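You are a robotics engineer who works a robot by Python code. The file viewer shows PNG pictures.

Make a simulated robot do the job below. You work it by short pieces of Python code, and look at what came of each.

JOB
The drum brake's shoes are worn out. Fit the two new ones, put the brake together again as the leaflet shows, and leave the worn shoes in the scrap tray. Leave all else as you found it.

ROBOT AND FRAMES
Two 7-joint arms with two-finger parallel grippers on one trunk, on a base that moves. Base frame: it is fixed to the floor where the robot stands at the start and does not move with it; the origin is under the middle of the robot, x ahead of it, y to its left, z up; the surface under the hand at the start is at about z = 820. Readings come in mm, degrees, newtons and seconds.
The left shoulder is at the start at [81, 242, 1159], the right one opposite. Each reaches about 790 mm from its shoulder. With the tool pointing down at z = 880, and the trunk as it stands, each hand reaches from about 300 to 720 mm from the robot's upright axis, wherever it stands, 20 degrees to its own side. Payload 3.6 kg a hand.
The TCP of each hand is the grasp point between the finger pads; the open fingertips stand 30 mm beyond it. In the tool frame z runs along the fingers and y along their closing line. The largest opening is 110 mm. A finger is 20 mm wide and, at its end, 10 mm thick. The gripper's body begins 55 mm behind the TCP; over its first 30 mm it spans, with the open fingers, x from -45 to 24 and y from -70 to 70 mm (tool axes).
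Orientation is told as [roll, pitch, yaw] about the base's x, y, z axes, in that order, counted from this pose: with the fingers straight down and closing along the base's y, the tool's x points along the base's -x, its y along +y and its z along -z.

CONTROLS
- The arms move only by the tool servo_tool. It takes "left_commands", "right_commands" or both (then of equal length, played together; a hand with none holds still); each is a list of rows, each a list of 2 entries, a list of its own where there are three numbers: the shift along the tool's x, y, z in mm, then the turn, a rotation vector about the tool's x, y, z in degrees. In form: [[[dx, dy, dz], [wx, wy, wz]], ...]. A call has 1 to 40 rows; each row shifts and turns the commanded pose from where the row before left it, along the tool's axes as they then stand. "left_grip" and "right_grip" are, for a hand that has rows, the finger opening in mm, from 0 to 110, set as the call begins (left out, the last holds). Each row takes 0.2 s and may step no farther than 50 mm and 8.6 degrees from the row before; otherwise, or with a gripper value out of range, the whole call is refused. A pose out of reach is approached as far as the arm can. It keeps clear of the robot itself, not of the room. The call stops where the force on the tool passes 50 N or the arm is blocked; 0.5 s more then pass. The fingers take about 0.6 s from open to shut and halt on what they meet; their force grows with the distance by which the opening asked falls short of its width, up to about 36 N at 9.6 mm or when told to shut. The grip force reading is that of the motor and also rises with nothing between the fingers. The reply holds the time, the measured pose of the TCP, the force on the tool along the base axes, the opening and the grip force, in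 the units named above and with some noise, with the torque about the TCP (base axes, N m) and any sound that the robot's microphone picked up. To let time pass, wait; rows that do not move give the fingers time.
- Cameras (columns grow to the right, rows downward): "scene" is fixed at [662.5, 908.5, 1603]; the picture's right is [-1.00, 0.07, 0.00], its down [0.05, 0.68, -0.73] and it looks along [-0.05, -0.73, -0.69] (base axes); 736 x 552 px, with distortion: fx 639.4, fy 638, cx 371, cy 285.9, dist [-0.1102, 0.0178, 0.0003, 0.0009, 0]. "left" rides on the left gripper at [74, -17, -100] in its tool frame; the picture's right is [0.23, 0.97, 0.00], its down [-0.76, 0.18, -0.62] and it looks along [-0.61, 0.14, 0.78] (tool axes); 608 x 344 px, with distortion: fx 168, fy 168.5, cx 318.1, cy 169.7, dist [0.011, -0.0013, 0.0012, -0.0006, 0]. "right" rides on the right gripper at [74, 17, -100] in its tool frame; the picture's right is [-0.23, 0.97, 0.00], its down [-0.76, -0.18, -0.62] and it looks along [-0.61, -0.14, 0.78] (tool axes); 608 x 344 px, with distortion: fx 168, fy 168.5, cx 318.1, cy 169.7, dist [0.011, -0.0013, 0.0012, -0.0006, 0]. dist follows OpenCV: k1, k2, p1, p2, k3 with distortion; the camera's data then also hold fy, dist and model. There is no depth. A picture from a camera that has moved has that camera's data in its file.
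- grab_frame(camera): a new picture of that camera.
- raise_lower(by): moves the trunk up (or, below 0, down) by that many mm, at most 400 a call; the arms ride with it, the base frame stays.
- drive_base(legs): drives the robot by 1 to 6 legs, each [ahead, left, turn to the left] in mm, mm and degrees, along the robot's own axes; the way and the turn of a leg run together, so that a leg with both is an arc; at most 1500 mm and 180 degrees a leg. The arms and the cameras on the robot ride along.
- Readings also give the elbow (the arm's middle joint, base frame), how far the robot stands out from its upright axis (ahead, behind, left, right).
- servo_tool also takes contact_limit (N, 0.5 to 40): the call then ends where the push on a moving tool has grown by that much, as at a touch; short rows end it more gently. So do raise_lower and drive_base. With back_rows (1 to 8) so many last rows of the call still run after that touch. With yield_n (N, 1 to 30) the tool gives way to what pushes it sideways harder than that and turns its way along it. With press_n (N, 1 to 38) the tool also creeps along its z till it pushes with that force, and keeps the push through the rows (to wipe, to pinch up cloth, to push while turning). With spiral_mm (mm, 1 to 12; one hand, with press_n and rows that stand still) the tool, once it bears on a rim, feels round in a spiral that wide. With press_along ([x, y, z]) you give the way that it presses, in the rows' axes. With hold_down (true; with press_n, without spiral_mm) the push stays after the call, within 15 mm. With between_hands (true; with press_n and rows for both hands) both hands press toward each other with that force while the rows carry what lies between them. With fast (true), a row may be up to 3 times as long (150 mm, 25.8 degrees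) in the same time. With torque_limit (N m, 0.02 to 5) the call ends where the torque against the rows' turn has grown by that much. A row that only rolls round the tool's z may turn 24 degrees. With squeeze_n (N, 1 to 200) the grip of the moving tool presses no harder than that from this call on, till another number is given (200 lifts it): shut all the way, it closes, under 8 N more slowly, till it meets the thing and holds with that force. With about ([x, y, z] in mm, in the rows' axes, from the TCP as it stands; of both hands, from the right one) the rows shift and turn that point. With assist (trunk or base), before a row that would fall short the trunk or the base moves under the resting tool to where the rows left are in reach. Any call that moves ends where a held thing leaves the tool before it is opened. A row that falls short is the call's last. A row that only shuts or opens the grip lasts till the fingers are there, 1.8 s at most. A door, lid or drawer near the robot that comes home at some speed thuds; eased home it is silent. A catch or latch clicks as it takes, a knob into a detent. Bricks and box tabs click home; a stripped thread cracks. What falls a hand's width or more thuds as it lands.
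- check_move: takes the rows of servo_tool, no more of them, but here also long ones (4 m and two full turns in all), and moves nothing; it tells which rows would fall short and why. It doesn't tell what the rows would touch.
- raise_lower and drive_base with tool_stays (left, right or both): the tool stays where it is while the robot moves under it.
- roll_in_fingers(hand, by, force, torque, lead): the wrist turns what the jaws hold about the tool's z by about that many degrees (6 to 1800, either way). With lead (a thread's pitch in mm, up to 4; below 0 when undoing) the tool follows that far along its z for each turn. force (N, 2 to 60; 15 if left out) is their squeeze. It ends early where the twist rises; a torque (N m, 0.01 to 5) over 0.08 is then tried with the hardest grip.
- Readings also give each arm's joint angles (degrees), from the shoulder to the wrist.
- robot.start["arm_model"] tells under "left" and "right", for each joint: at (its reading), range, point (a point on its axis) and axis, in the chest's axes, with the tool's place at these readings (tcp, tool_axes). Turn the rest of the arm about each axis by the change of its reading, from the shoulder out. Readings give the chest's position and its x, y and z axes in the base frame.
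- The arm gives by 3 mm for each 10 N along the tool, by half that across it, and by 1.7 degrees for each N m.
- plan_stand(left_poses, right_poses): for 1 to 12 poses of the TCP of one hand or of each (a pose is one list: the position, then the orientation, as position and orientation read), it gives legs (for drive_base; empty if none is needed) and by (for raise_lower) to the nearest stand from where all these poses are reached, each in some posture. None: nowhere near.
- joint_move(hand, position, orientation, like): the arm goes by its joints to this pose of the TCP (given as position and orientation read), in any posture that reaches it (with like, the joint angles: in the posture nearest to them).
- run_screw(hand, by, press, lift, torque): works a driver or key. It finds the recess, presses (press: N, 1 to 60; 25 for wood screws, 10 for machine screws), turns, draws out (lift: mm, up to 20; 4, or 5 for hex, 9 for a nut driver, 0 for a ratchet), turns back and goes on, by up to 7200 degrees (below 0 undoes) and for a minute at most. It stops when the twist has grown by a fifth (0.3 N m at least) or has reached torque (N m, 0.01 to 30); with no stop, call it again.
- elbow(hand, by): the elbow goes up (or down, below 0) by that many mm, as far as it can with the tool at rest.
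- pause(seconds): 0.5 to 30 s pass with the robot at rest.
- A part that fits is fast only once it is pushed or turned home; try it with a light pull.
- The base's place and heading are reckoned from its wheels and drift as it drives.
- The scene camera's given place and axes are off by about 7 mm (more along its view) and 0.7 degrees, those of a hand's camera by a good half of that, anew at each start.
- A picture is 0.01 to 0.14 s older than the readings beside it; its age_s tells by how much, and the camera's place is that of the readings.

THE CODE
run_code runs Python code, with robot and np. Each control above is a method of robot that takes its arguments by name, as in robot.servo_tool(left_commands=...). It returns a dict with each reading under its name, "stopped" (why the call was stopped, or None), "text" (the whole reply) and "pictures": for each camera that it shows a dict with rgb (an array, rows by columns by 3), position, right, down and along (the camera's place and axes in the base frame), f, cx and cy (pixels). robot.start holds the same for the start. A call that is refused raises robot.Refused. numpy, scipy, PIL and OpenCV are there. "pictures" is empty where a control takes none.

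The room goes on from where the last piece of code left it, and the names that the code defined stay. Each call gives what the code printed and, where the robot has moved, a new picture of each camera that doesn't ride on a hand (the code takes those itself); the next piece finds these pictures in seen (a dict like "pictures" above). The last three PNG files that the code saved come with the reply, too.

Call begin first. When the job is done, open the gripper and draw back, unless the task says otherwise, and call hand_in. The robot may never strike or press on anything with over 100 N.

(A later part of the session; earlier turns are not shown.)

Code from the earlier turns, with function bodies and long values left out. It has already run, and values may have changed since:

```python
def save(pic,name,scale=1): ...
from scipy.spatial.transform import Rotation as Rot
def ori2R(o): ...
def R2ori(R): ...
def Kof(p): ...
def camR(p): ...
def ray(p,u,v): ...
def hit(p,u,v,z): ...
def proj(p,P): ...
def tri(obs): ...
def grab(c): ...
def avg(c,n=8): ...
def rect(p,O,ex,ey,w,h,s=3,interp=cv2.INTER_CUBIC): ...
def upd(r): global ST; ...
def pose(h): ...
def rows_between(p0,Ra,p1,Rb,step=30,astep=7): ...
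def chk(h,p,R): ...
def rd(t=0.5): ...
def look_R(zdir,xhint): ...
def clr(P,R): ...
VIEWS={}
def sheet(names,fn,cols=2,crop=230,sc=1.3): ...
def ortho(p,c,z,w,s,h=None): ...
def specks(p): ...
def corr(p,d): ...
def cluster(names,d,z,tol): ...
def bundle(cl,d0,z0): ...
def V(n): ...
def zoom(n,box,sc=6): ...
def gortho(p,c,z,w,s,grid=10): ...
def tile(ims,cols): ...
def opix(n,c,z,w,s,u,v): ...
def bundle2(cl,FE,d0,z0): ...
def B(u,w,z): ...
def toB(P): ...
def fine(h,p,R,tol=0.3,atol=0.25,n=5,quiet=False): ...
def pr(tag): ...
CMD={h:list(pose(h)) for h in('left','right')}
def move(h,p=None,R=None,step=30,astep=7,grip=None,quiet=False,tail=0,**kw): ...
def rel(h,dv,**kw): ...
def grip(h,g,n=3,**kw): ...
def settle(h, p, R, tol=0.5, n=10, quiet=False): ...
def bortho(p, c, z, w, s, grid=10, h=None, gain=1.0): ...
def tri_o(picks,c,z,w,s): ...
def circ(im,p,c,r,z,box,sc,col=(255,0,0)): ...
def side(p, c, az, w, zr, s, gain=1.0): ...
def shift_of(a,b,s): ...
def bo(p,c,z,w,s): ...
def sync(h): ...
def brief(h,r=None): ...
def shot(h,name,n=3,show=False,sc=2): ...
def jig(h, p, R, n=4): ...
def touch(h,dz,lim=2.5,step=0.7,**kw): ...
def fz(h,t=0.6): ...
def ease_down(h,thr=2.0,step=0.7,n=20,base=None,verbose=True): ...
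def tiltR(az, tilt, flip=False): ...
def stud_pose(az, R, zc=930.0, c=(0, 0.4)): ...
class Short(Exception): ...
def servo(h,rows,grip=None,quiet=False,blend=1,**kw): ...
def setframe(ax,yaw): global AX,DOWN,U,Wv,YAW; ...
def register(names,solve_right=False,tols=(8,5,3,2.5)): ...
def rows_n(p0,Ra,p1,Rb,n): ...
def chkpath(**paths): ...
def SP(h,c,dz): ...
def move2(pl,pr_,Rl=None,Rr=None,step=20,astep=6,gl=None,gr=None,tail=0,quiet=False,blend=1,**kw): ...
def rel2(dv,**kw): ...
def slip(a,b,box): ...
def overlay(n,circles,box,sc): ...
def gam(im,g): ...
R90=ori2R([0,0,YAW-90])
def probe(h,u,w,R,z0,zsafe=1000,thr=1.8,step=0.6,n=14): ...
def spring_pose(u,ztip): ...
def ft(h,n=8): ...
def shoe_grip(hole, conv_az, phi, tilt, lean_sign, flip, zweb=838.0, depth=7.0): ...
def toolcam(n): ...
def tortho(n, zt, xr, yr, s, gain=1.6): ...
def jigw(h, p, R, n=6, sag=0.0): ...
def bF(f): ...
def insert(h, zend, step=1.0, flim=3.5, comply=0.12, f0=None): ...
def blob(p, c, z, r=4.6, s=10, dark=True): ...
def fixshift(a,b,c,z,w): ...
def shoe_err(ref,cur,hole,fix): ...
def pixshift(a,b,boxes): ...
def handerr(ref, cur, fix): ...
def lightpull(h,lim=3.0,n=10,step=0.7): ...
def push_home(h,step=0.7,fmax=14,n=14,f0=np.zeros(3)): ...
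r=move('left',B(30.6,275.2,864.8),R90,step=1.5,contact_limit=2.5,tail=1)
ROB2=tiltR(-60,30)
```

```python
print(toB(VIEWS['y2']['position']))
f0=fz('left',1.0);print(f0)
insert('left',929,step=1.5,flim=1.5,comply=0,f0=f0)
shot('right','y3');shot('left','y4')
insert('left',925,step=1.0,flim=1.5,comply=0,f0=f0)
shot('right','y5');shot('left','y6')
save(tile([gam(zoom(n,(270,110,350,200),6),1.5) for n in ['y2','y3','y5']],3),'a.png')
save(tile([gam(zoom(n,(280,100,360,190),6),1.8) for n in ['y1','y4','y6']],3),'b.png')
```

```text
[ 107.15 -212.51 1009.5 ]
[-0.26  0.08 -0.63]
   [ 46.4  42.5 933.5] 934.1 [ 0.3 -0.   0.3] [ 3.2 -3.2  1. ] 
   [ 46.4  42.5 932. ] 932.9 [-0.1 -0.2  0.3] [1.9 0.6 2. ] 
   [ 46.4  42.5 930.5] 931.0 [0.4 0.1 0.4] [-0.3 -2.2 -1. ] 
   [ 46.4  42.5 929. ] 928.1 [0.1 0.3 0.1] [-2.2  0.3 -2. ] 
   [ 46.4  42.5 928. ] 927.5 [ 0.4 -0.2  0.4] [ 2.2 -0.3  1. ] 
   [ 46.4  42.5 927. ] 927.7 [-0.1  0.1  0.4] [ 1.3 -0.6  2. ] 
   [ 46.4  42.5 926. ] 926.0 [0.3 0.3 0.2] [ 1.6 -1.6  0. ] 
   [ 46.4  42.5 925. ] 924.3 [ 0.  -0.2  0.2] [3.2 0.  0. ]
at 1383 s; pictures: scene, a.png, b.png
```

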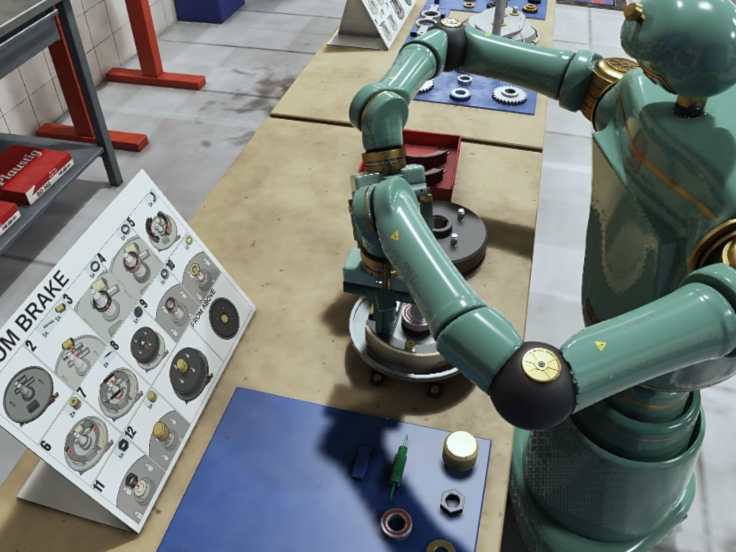

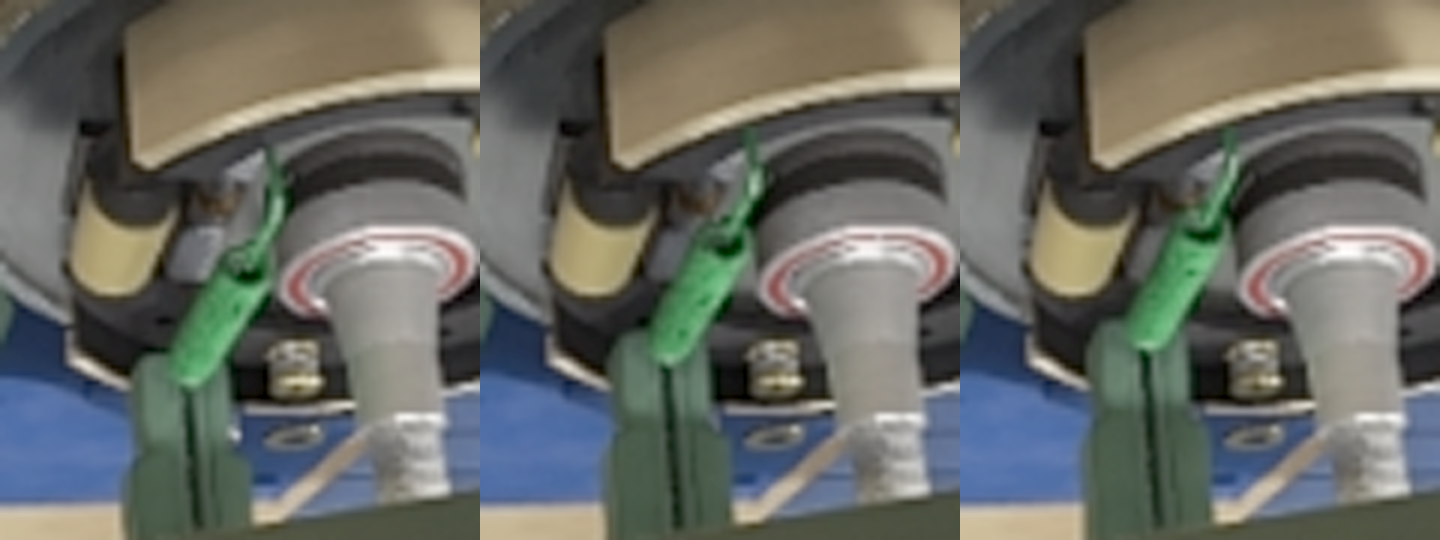

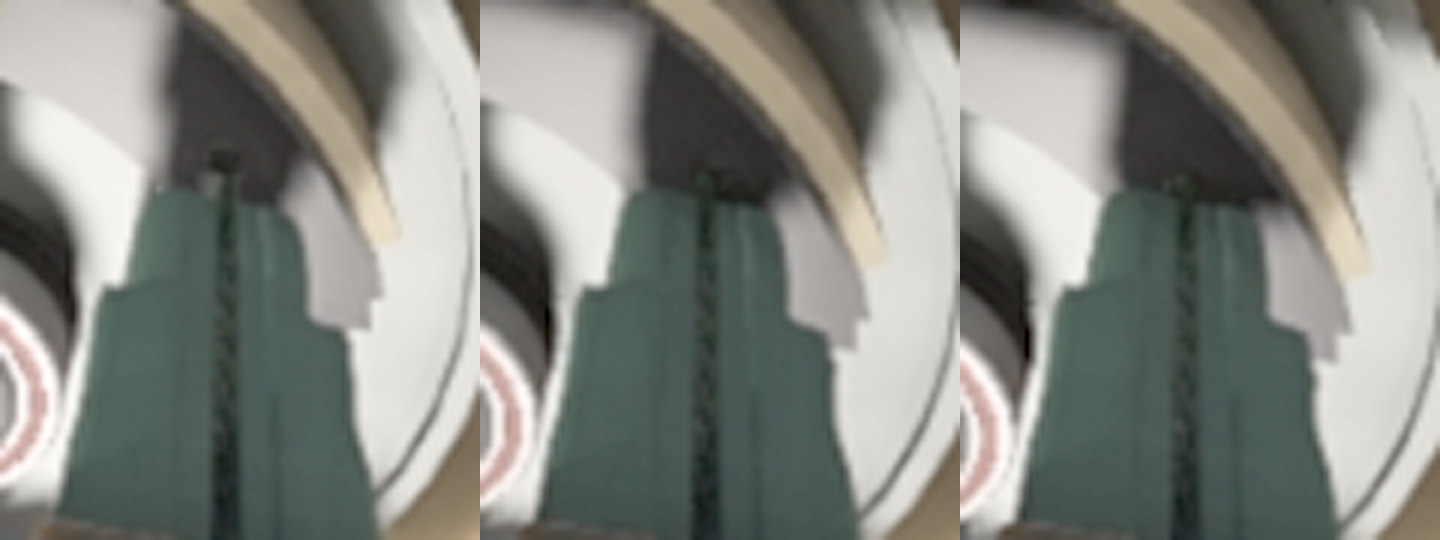

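```python
f0=fz('left',1.0);print(f0)
insert('left',920.0,step=0.8,flim=2.5,comply=0,f0=f0)
shot('right','y7');shot('left','y8')
save(tile([gam(zoom(n,(270,110,350,200),6),1.5) for n in ['y3','y5','y7']],3),'a.png')
save(tile([side(V(n),(46.3,-49.5),30,50,(880,915),9,gain=1.8) for n in ['y2','y3','y5','y7']],2),'b.png')
```

```text
[ 0.26 -0.01 -0.31]
   [ 46.4  42.5 924.2] 923.7 [0.5 0.  0.4] [-0.6  1.9 -2. ] 
   [ 46.4  42.5 923.4] 924.4 [-0.5 -0.3  0.2] [0. 0. 3.] 
   [ 46.4  42.5 922.6] 923.4 [-0.2 -0.4 -0.2] [0.6 1.3 0. ] 
   [ 46.4  42.5 921.8] 922.1 [-0.4  0.3 -0.3] [ 5.7 -1.3  0. ] 
   [ 46.4  42.5 921. ] 921.8 [-0.2  0.4 -0.6] [1.6 1.6 1. ] 
   [ 46.4  42.5 920.2] 920.4 [-0.4 -0.1 -0.1] [2.5 5.1 0. ] 
   [ 46.4  42.5 920. ] 920.4 [-0.3 -0.5  0. ] [-0.6  1.9  3. ]
at 1390 s; pictures: scene, a.png, b.png
```

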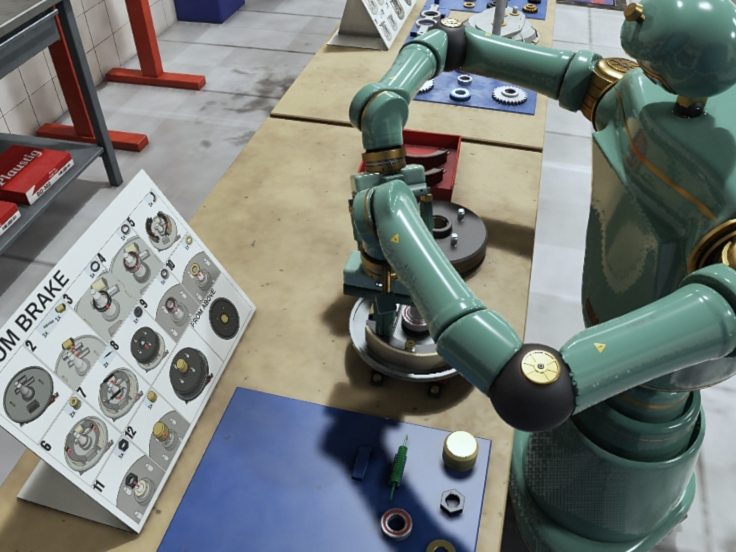

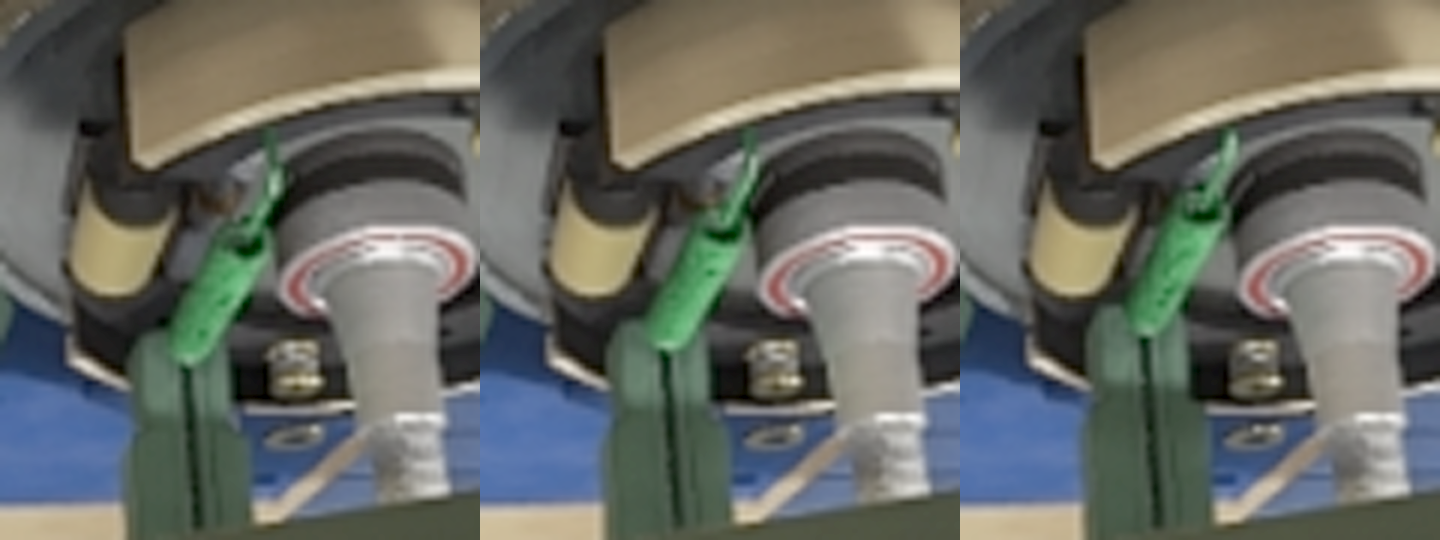

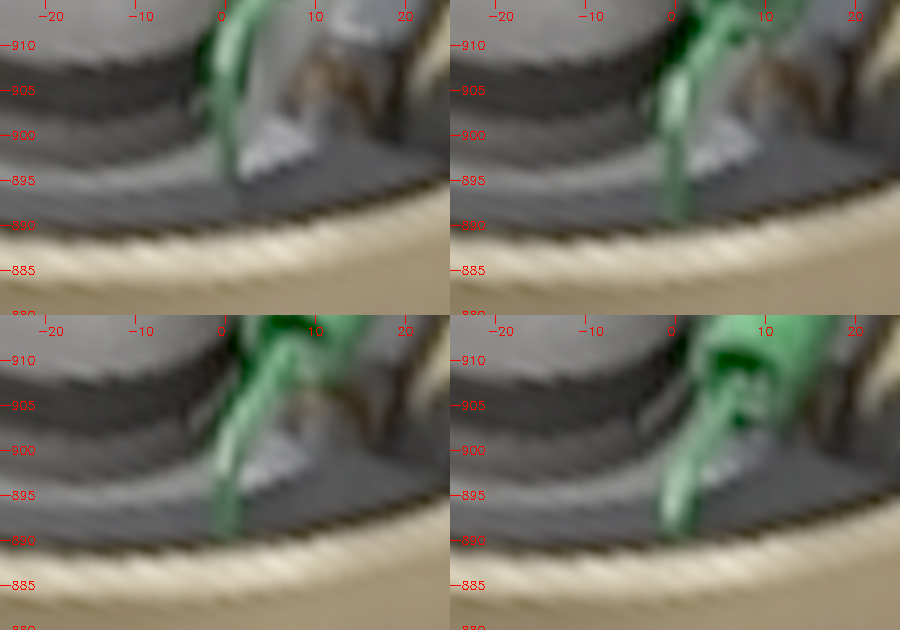

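```python
ok=push_home('left',step=0.6,fmax=10,n=9,f0=f0);print(ok)
shot('right','y9');shot('left','y10')
save(tile([side(V(n),(46.3,-49.5),30,50,(880,915),9,gain=1.8) for n in ['y7','y9']],2),'b.png')
```

```text
push [ 46.4  42.5 919.4] 919.7 [-0.4  0.  -0.2] [ 3.8  1.3 -1. ] 
  push [ 46.4  42.5 918.8] 919.7 [-0.3 -0.2  0.6] [ 1.6  1.6 -1. ] 
  push [ 46.4  42.5 918.2] 920.2 [ 1.9 -0.2  2.7] [ 2.5 -4.4  3. ] snap
True
at 1393 s; pictures: scene, b.png
```

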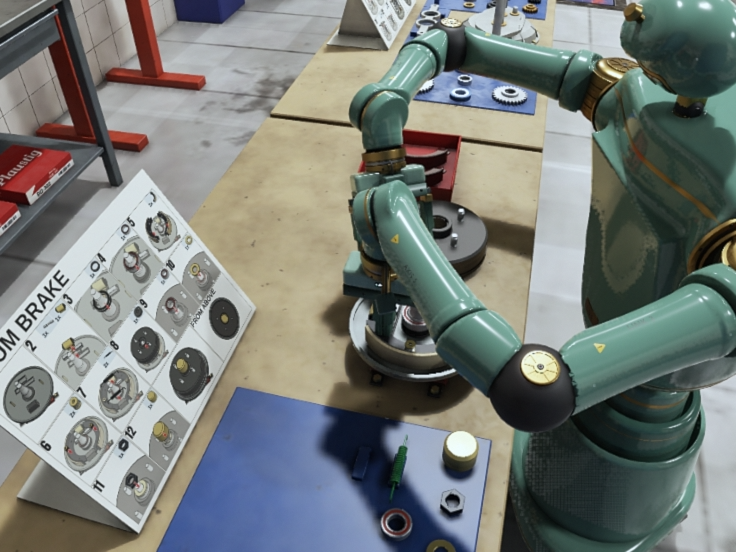

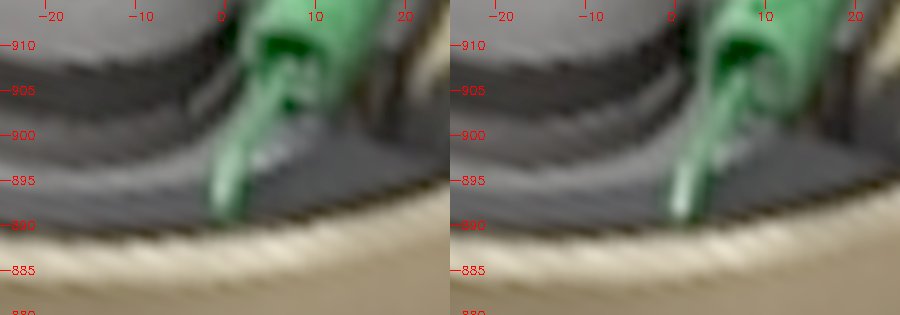

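```python
lightpull('left',lim=2.0,n=7,step=0.6)
move('left',B(46.7,42.5,919.6),quiet=True,blend=0)
print(fz('left'))
grip('left',8,n=4)
move('left',B(46.7,42.5,945),step=8)
shot('left','y11',show=True);shot('right','y12',show=True)
```

```text
pull 918.8 920.2 [2.37, -1.05, 2.21] 
  pull 919.4 920.2 [1.83, -0.25, 1.8] 
  pull 920.0 918.6 [1.14, -0.66, -0.54] 
  pull 920.6 918.6 [1.15, -0.1, -2.47] 
[ 1.21 -0.34 -1.25]
left cmdB=[ 46.7  42.5 919.6] B=[ 46.   42.  918.6] o=[   0.2    0.  -108.5] F=[ 0.2 -0.8  0.3] T=[0.02, 0.02, 0.03] gap=8.8 gf=0.1 |left_mean force: [0.13, -0.17, -0.37]
left cmdB=[ 46.7  42.5 945. ] B=[ 46.9  42.2 944.9] o=[   0.2    0.  -108.5] F=[ 0.  -0.1 -0.1] T=[-0.02, 0.01, 0.0] gap=8.8 gf=0.0
at 1400 s; pictures: scene, y11.png, y12.png
```

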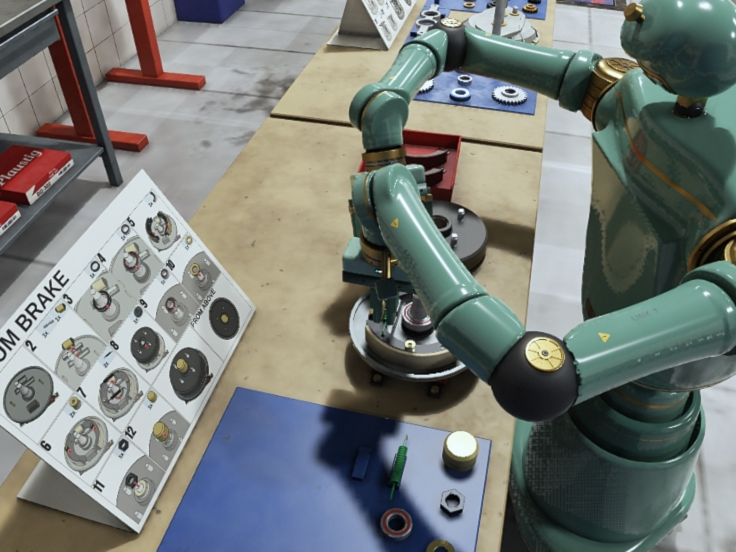

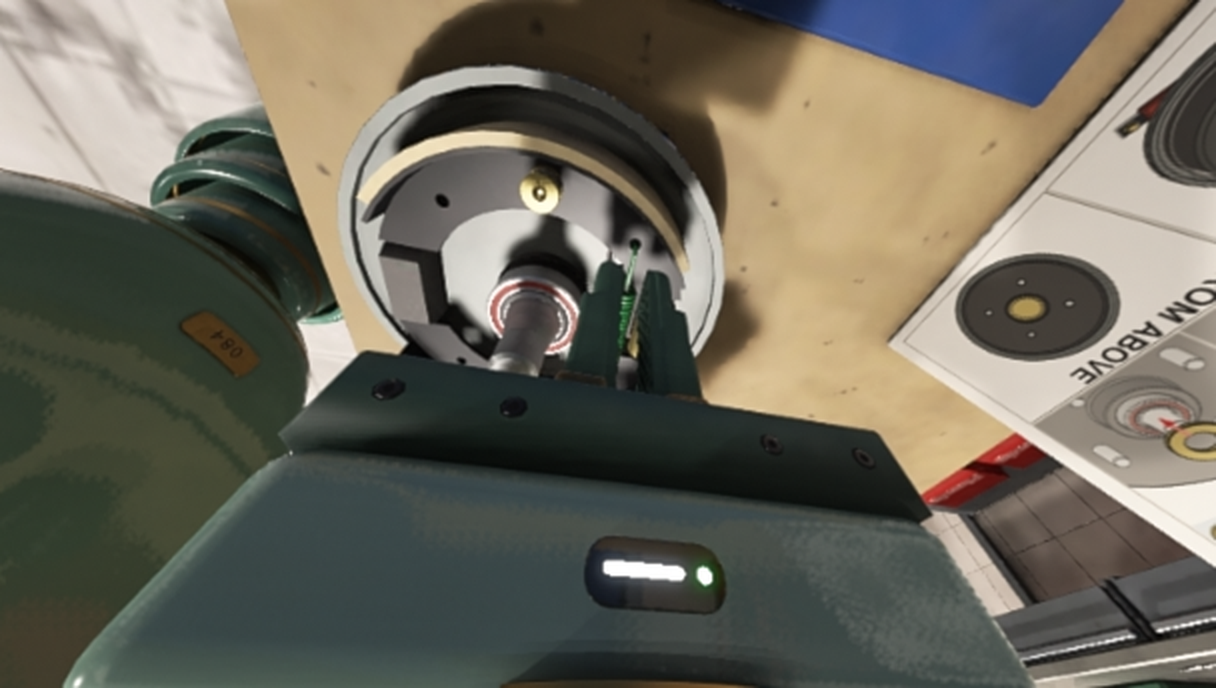

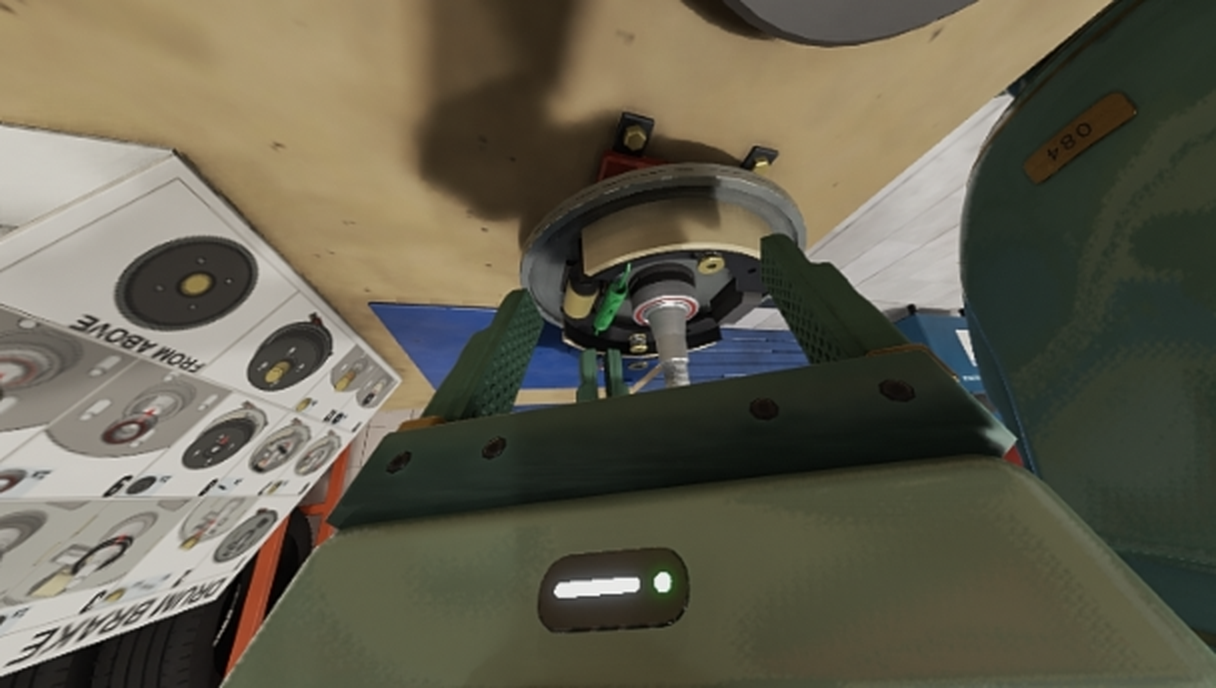

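```python
move('left',B(46.7,42.5,1010),quiet=True)
move('left',B(-19.6,273.5,1010),R90,quiet=True,grip=9)
move('left',B(-19.6,273.5,900),R90,quiet=True)
jig('left',B(-19.6,273.5,884.5),R90)
shot('left','y13',show=True)
for n in ['s1','s2','s3','s4','s5','s6','s7','s10','x1','x2','x3','y13']: print(n,VIEWS[n]['hand'],toB(VIEWS[n]['tcp']).round(1))
save(tile([gam(zoom(n,(280,100,360,190),5),1.6) for n in ['s1','s10','x2','y13']],4),'a.png')
```

```text
left cmdB=[-19.7 273.5 884.6] B=[-20.2 273.9 885.1] o=[   0.2    0.  -108.5] F=[-0.6 -0.3 -0.8] T=[-0.03, 0.0, -0.03] gap=8.8 gf=0.0
s1 left [-44.6  42.7 940.7]
s2 left [-44.6  42.9 920.6]
s3 left [-44.1  43.1 921.1]
s4 left [-44.5  42.2 926.5]
s5 right [  10.  -130.5  974.7]
s6 left [-19.6 274.2 865.8]
s7 left [-19.4 273.6 890.3]
s10 left [ 45.8  41.8 940.4]
x1 left [ 30.7 239.7 905. ]
x2 left [ 30.4 275.7 884.6]
x3 left [ 30.7 275.2 865.2]
y13 left [-20.  273.7 885. ]
at 1407 s; pictures: scene, y13.png, a.png
```

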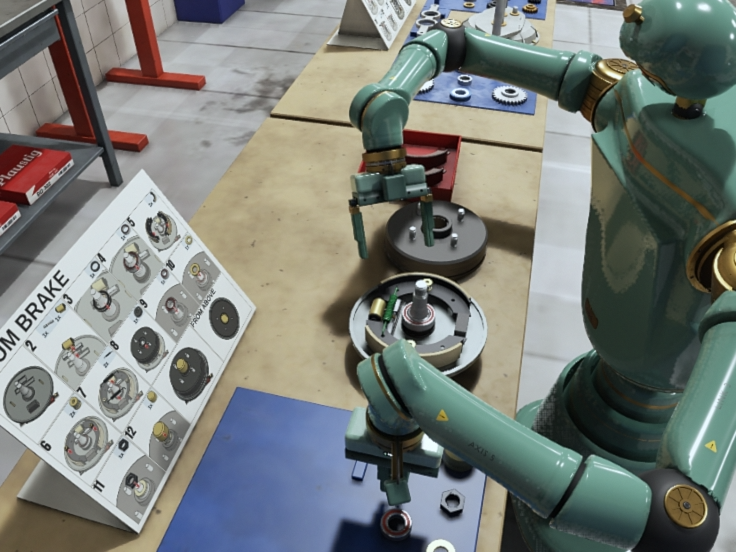

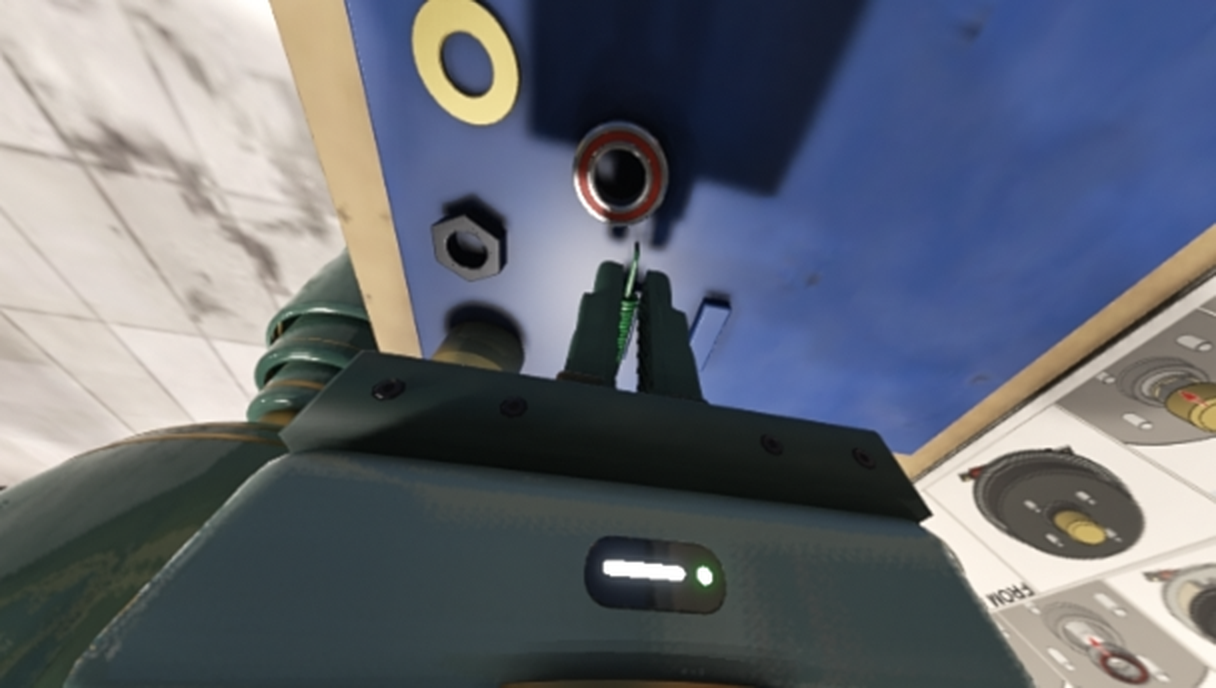

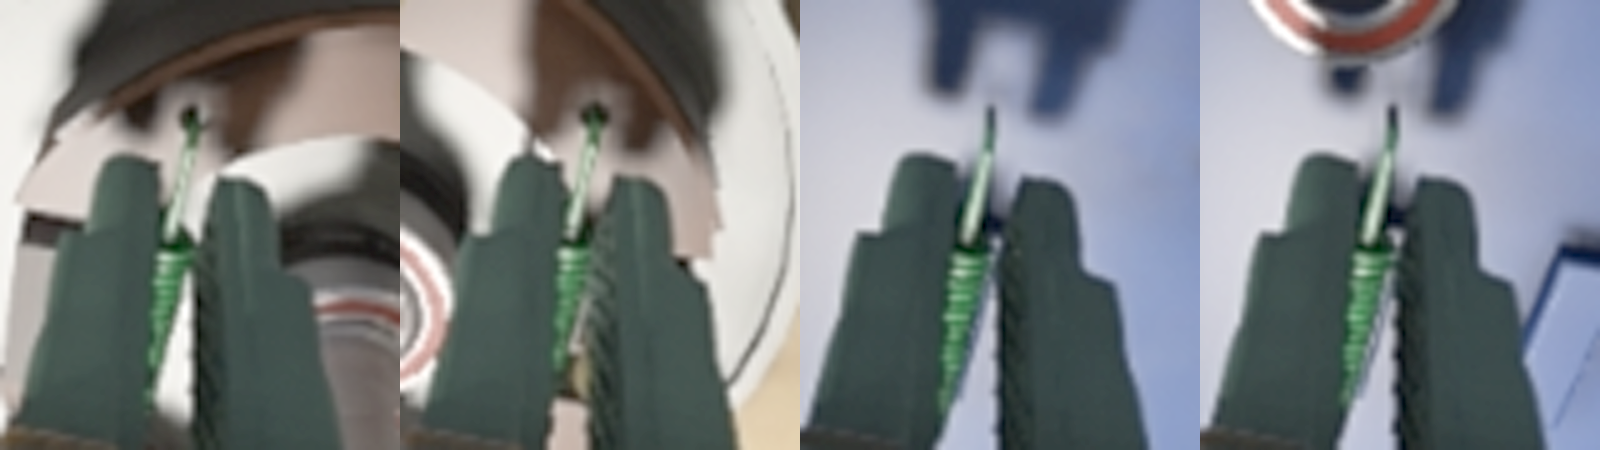

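```python
move('left',B(-19.6,273.5,872),R90,step=6,quiet=True,blend=0)
insert('left',864.8,step=2.4,flim=2,comply=0)
shot('left','y14')
grip('left',0,n=5)
shot('left','y15')
rel('left',[0,0,4],step=2,blend=0,tail=2)
rel('left',[0,0,30],step=8,blend=0,tail=2)
shot('left','y16')
save(tile([gam(zoom(n,(280,100,360,190),5),1.6) for n in ['s2','x3','y14','y15','y16','s4']],3),'a.png')
```

```text
[-19.6 273.5 869.6] 868.7 [ 0.3 -0.2 -0. ] [-2.5 -1.9  1. ] 
   [-19.6 273.5 867.2] 867.2 [ 0.1 -0.5  0.2] [ 1.3 -0.6  2. ] 
   [-19.6 273.5 864.8] 865.2 [-0.  -0.2  0.4] [2.5 1.9 2. ] 
left cmdB=[-19.6 273.5 864.8] B=[-19.8 276.  865.1] o=[  -0.4   -0.4 -108.4] F=[ 0.7 -1.1  2.1] T=[0.0, -0.01, -0.01] gap=1.2 gf=35.8 |left_mean force: [0.18, 0.18, 0.49]
left cmdB=[-19.6 273.5 868.8] B=[-19.  275.3 868.5] o=[  -0.4   -0.3 -108.4] F=[-0.2 -0.4 -0.5] T=[0.02, 0.0, -0.02] gap=1.2 gf=36.0 |left_mean force: [0.18, -0.1, -0.35]
left cmdB=[-19.6 273.5 898.8] B=[-19.5 275.5 898.3] o=[  -0.4   -0.3 -108.4] F=[ 1.1  0.9 -0.6] T=[0.02, 0.05, 0.0] gap=1.2 gf=36.2 |left_mean force: [0.0, -0.06, -0.02]
at 1416 s; pictures: scene, a.png
```

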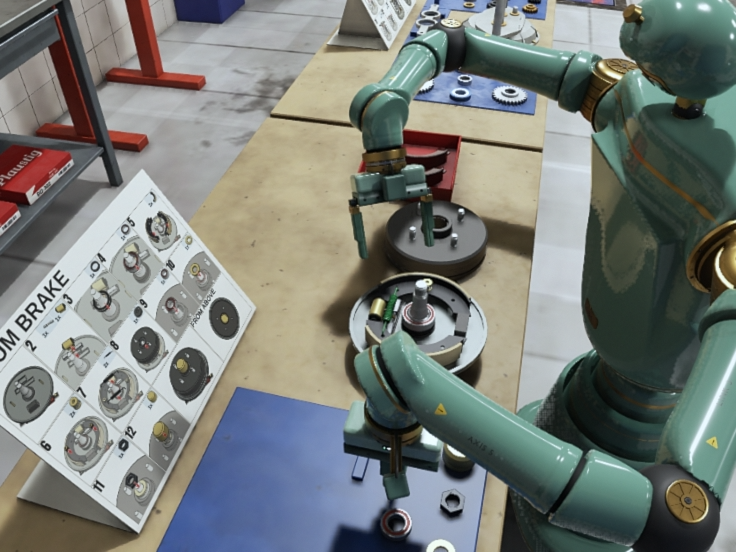

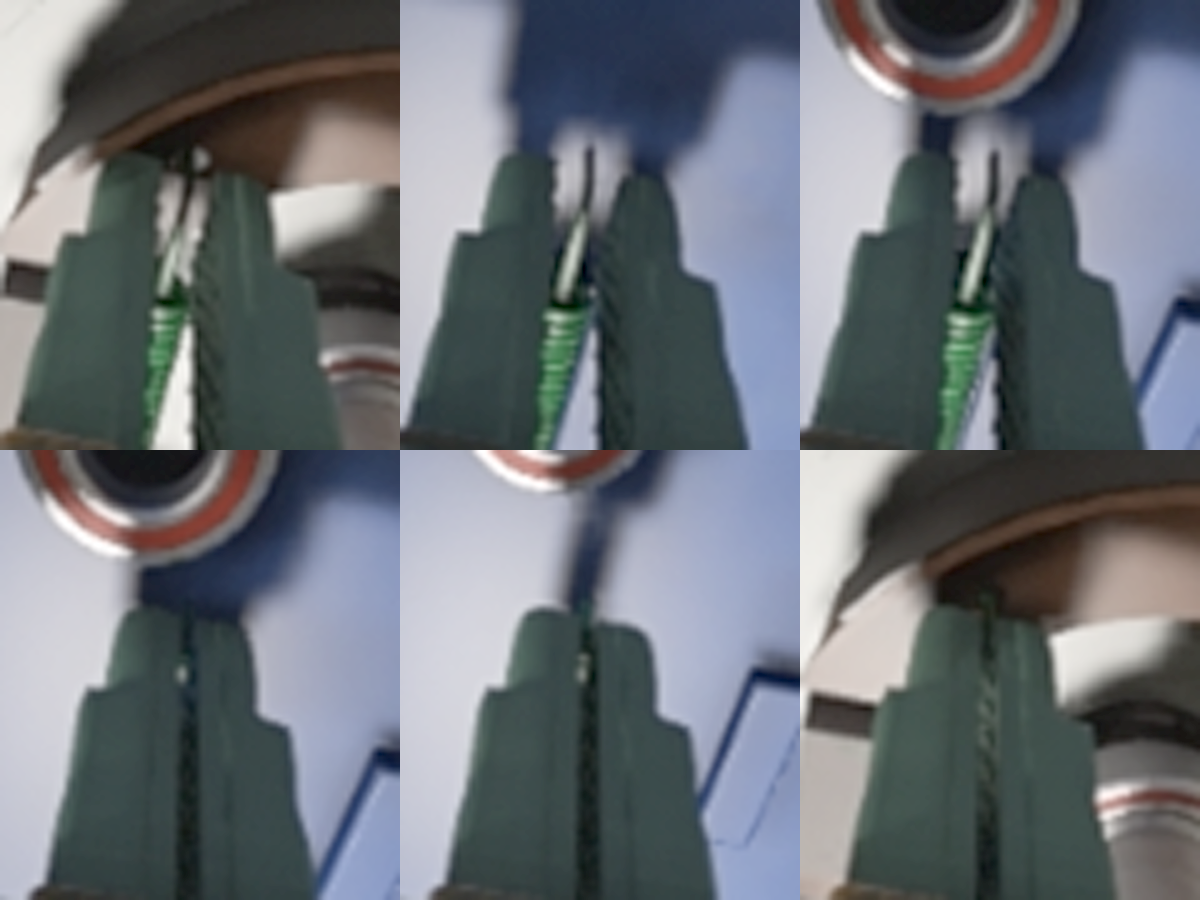

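```python
move('left',B(-19.6,273.5,1010),R90,quiet=True)
move('right',B(15,-108,962),CMD['right'][1],quiet=True)
move('left',B(-44.4,42.5,1010),R90,quiet=True)
move('left',B(-44.4,42.5,950),R90,quiet=True,step=20)
jig('left',B(-44.4,42.5,935),R90,n=6)
shot('left','y17');shot('right','y18',show=True)
save(tile([gam(zoom(n,(280,100,360,190),6),1.8) for n in ['y1','y17']],2),'a.png')
save(side(V('y18'),(-44.8,-49.5),-20,50,(880,915),12,gain=1.8),'b.png')
```

```text
left cmdB=[-44.5  42.4 935. ] B=[-45.3  41.7 934.7] o=[   0.2   -0.1 -108.6] F=[-0.3 -0.4  0. ] T=[0.0, 0.01, 0.01] gap=1.2 gf=35.9
at 1426 s; pictures: scene, y18.png, a.png, b.png
```

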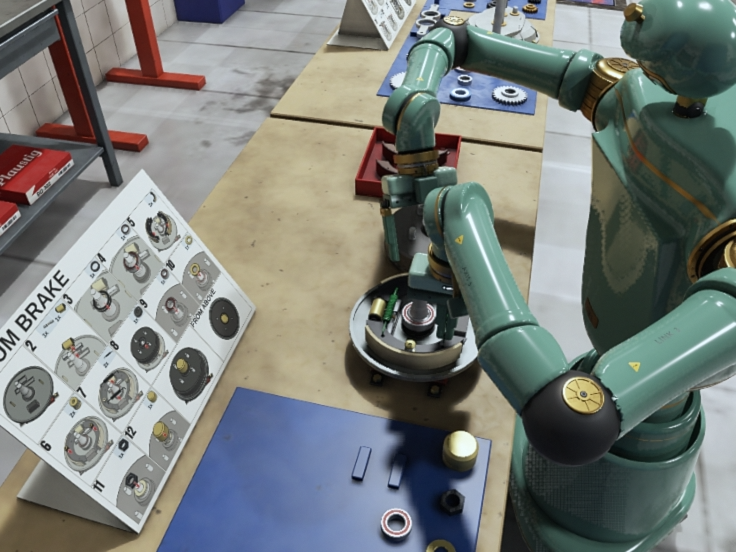

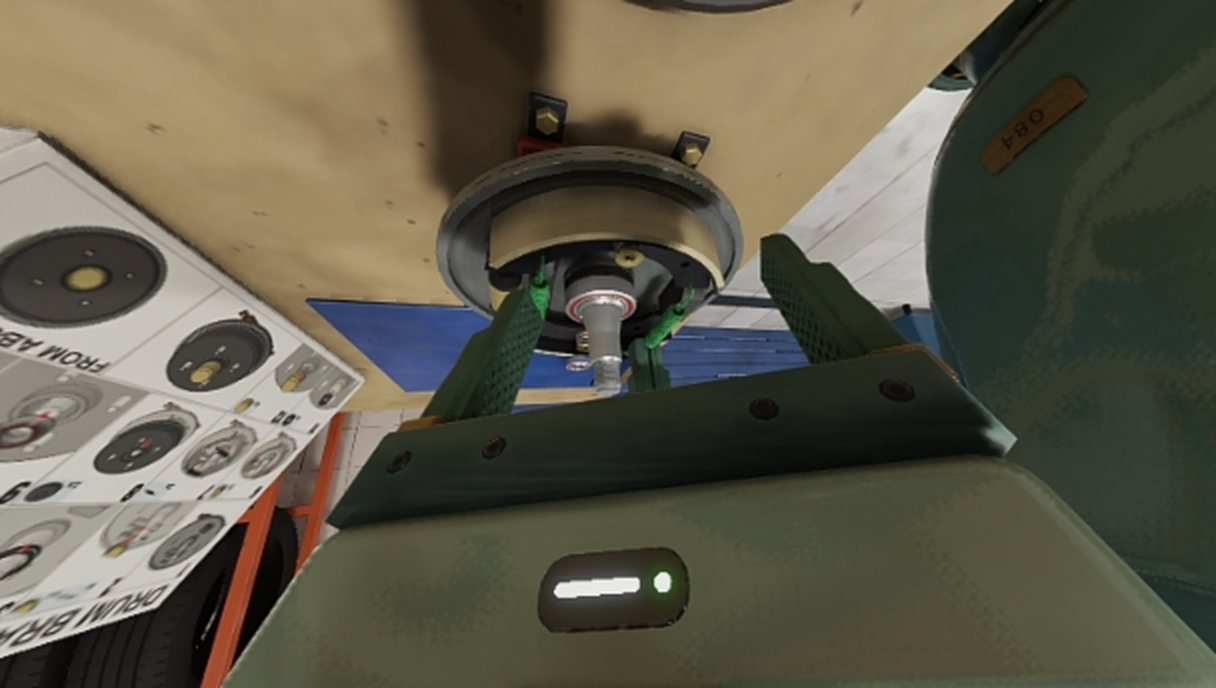

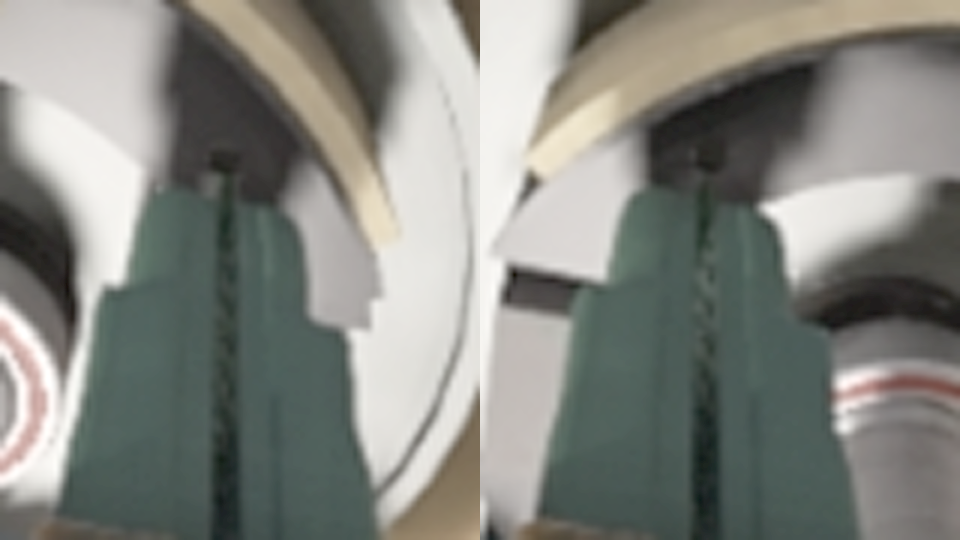

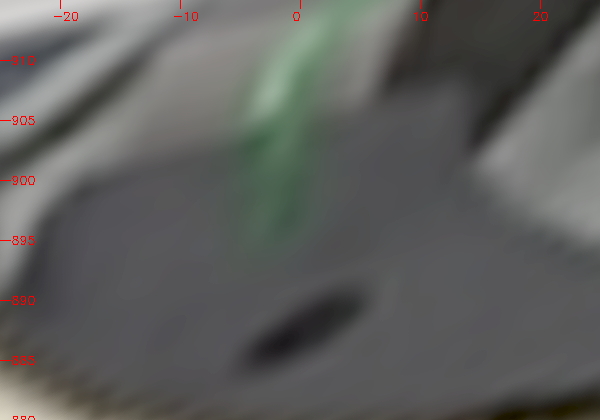

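```python
move('left',B(-43.7,42.9,930),R90,quiet=True,step=3,blend=0,tail=1)
shot('left','y19',n=5);shot('right','y20',n=6)
save(tile([gam(zoom(n,(280,100,360,190),6),1.8) for n in ['y4','y19']],2),'a.png')
save(tile([side(V(n),(-44.8,-49.5),31,40,(880,915),12,gain=1.8) for n in ['y18','y20']],2),'b.png')
```

```text
at 1427 s; pictures: scene, a.png, b.png
```

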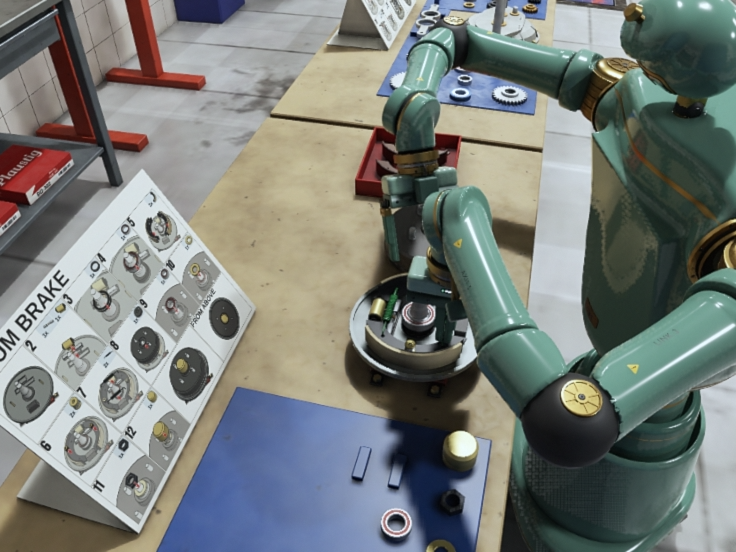

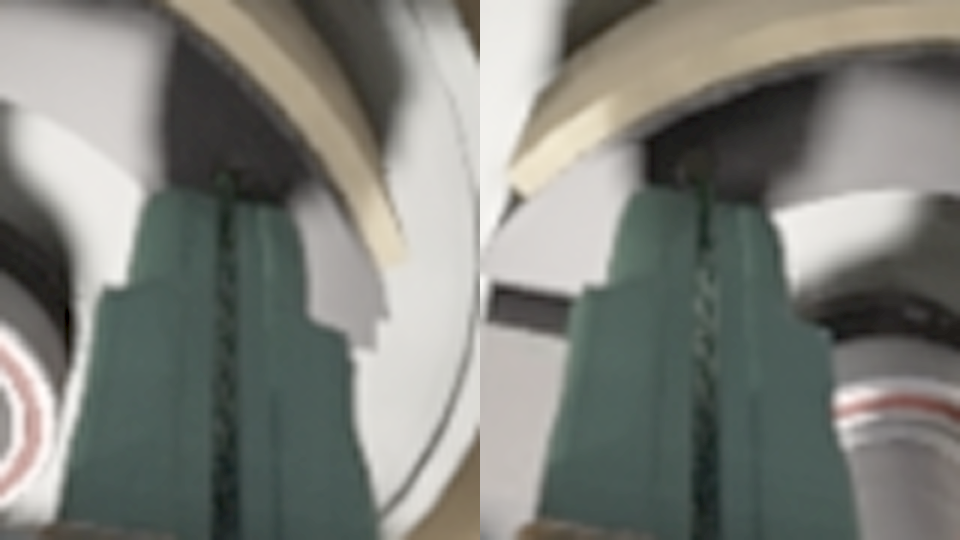

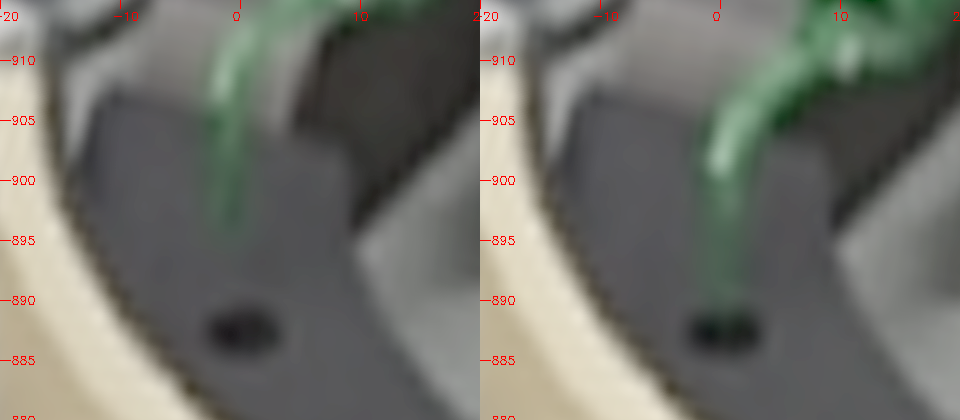

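```python
Rz=Rot.from_rotvec([0,0,np.radians(0.45)]).as_matrix()@CMD['left'][1]
move('left',B(-44.4,42.9,930),Rz,quiet=True,step=3,blend=0,tail=1)
f0=fz('left',1.0)
ok=insert('left',924,step=1.2,flim=1.5,comply=0,f0=f0)
shot('right','y21',n=5);shot('left','y22')
save(tile([gam(zoom(n,(280,100,360,190),6),1.8) for n in ['y6','y22']],2),'a.png')
save(tile([side(V(n),(-44.8,-49.5),31,40,(880,915),12,gain=1.8) for n in ['y20','y21']],2),'b.png')
```

```text
[-44.4  42.9 928.8] 929.0 [ 0.   0.3 -0.3] [1.9 3.8 1. ] 
   [-44.4  42.9 927.6] 926.9 [-0.2  0.4  0.3] [1.9 0.6 2. ] 
   [-44.4  42.9 926.4] 926.8 [ 0.1 -0.   0.1] [ 5.4 -0.3 -1. ] 
   [-44.4  42.9 925.2] 925.2 [-0.  -0.1  0.4] [2.5 1.9 2. ] 
   [-44.4  42.9 924. ] 924.0 [-0.1  0.1 -0.1] [-0.6  1.9  2. ]
at 1433 s; pictures: scene, a.png, b.png
```

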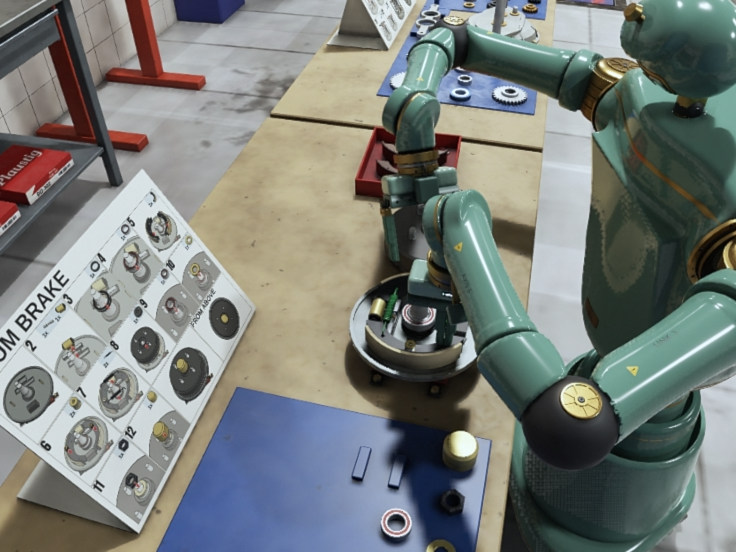

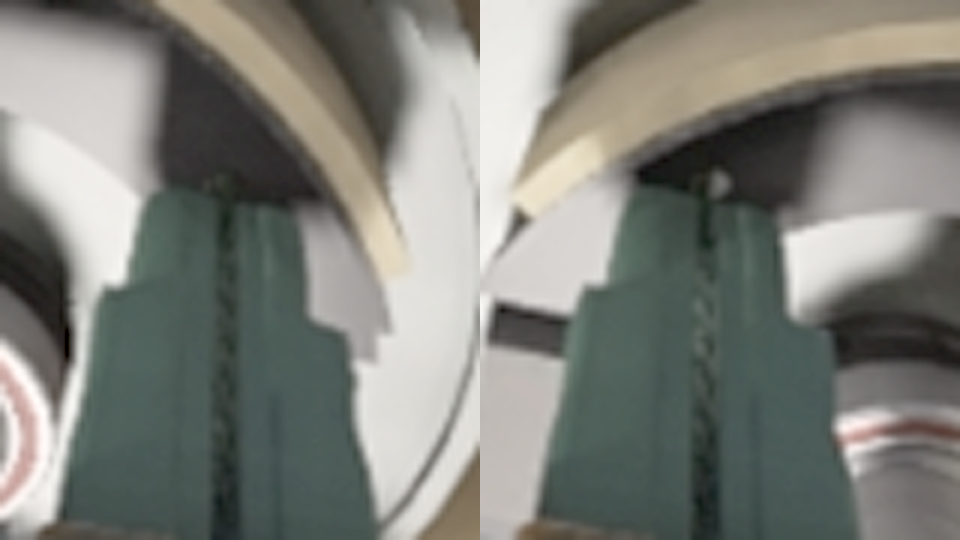

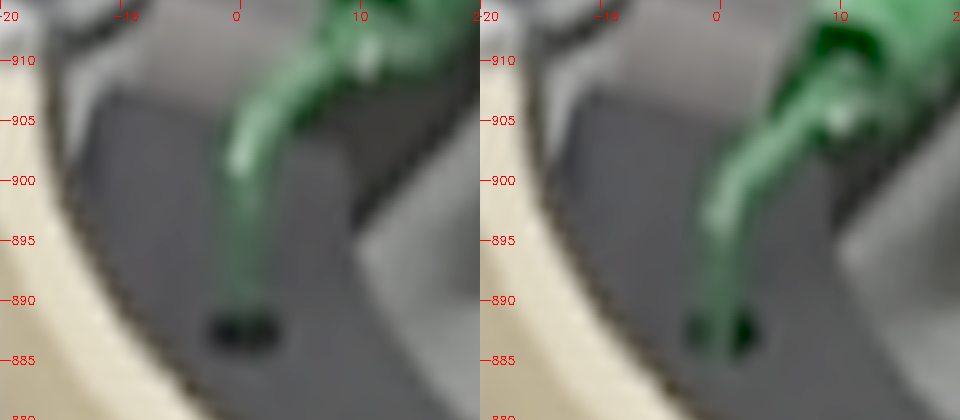

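```python
ok=insert('left',920.4,step=1.2,flim=2.5,comply=0,f0=f0)
ok=push_home('left',step=0.6,fmax=10,n=9,f0=f0);print(ok)
shot('right','y23',n=5)
save(tile([side(V(n),(-44.8,-49.5),31,40,(880,915),12,gain=1.8) for n in ['y21','y23']],2),'b.png')
```

```text
[-44.4  42.9 922.8] 921.6 [-0.   0.1  0.1] [ 1.9  0.6 -2. ] 
   [-44.4  42.9 921.6] 922.0 [ 0.2  0.1 -0. ] [-1.9 -0.6  2. ] 
   [-44.4  42.9 920.4] 919.8 [-0.1 -0.2  0.1] [ 5.4 -0.3 -3. ] 
  push [-44.4  42.9 919.8] 920.7 [ 0.3 -0.1  0.4] [ 0.9  0.3 -1. ] 
  push [-44.4  42.9 919.2] 919.3 [0.5 0.2 0.5] [-0.3 -2.2  0. ] 
  push [-44.4  42.9 918.6] 920.3 [1.6 1.  2.4] [-6.  -4.1  0. ] snap
True
at 1438 s; pictures: scene, b.png
```

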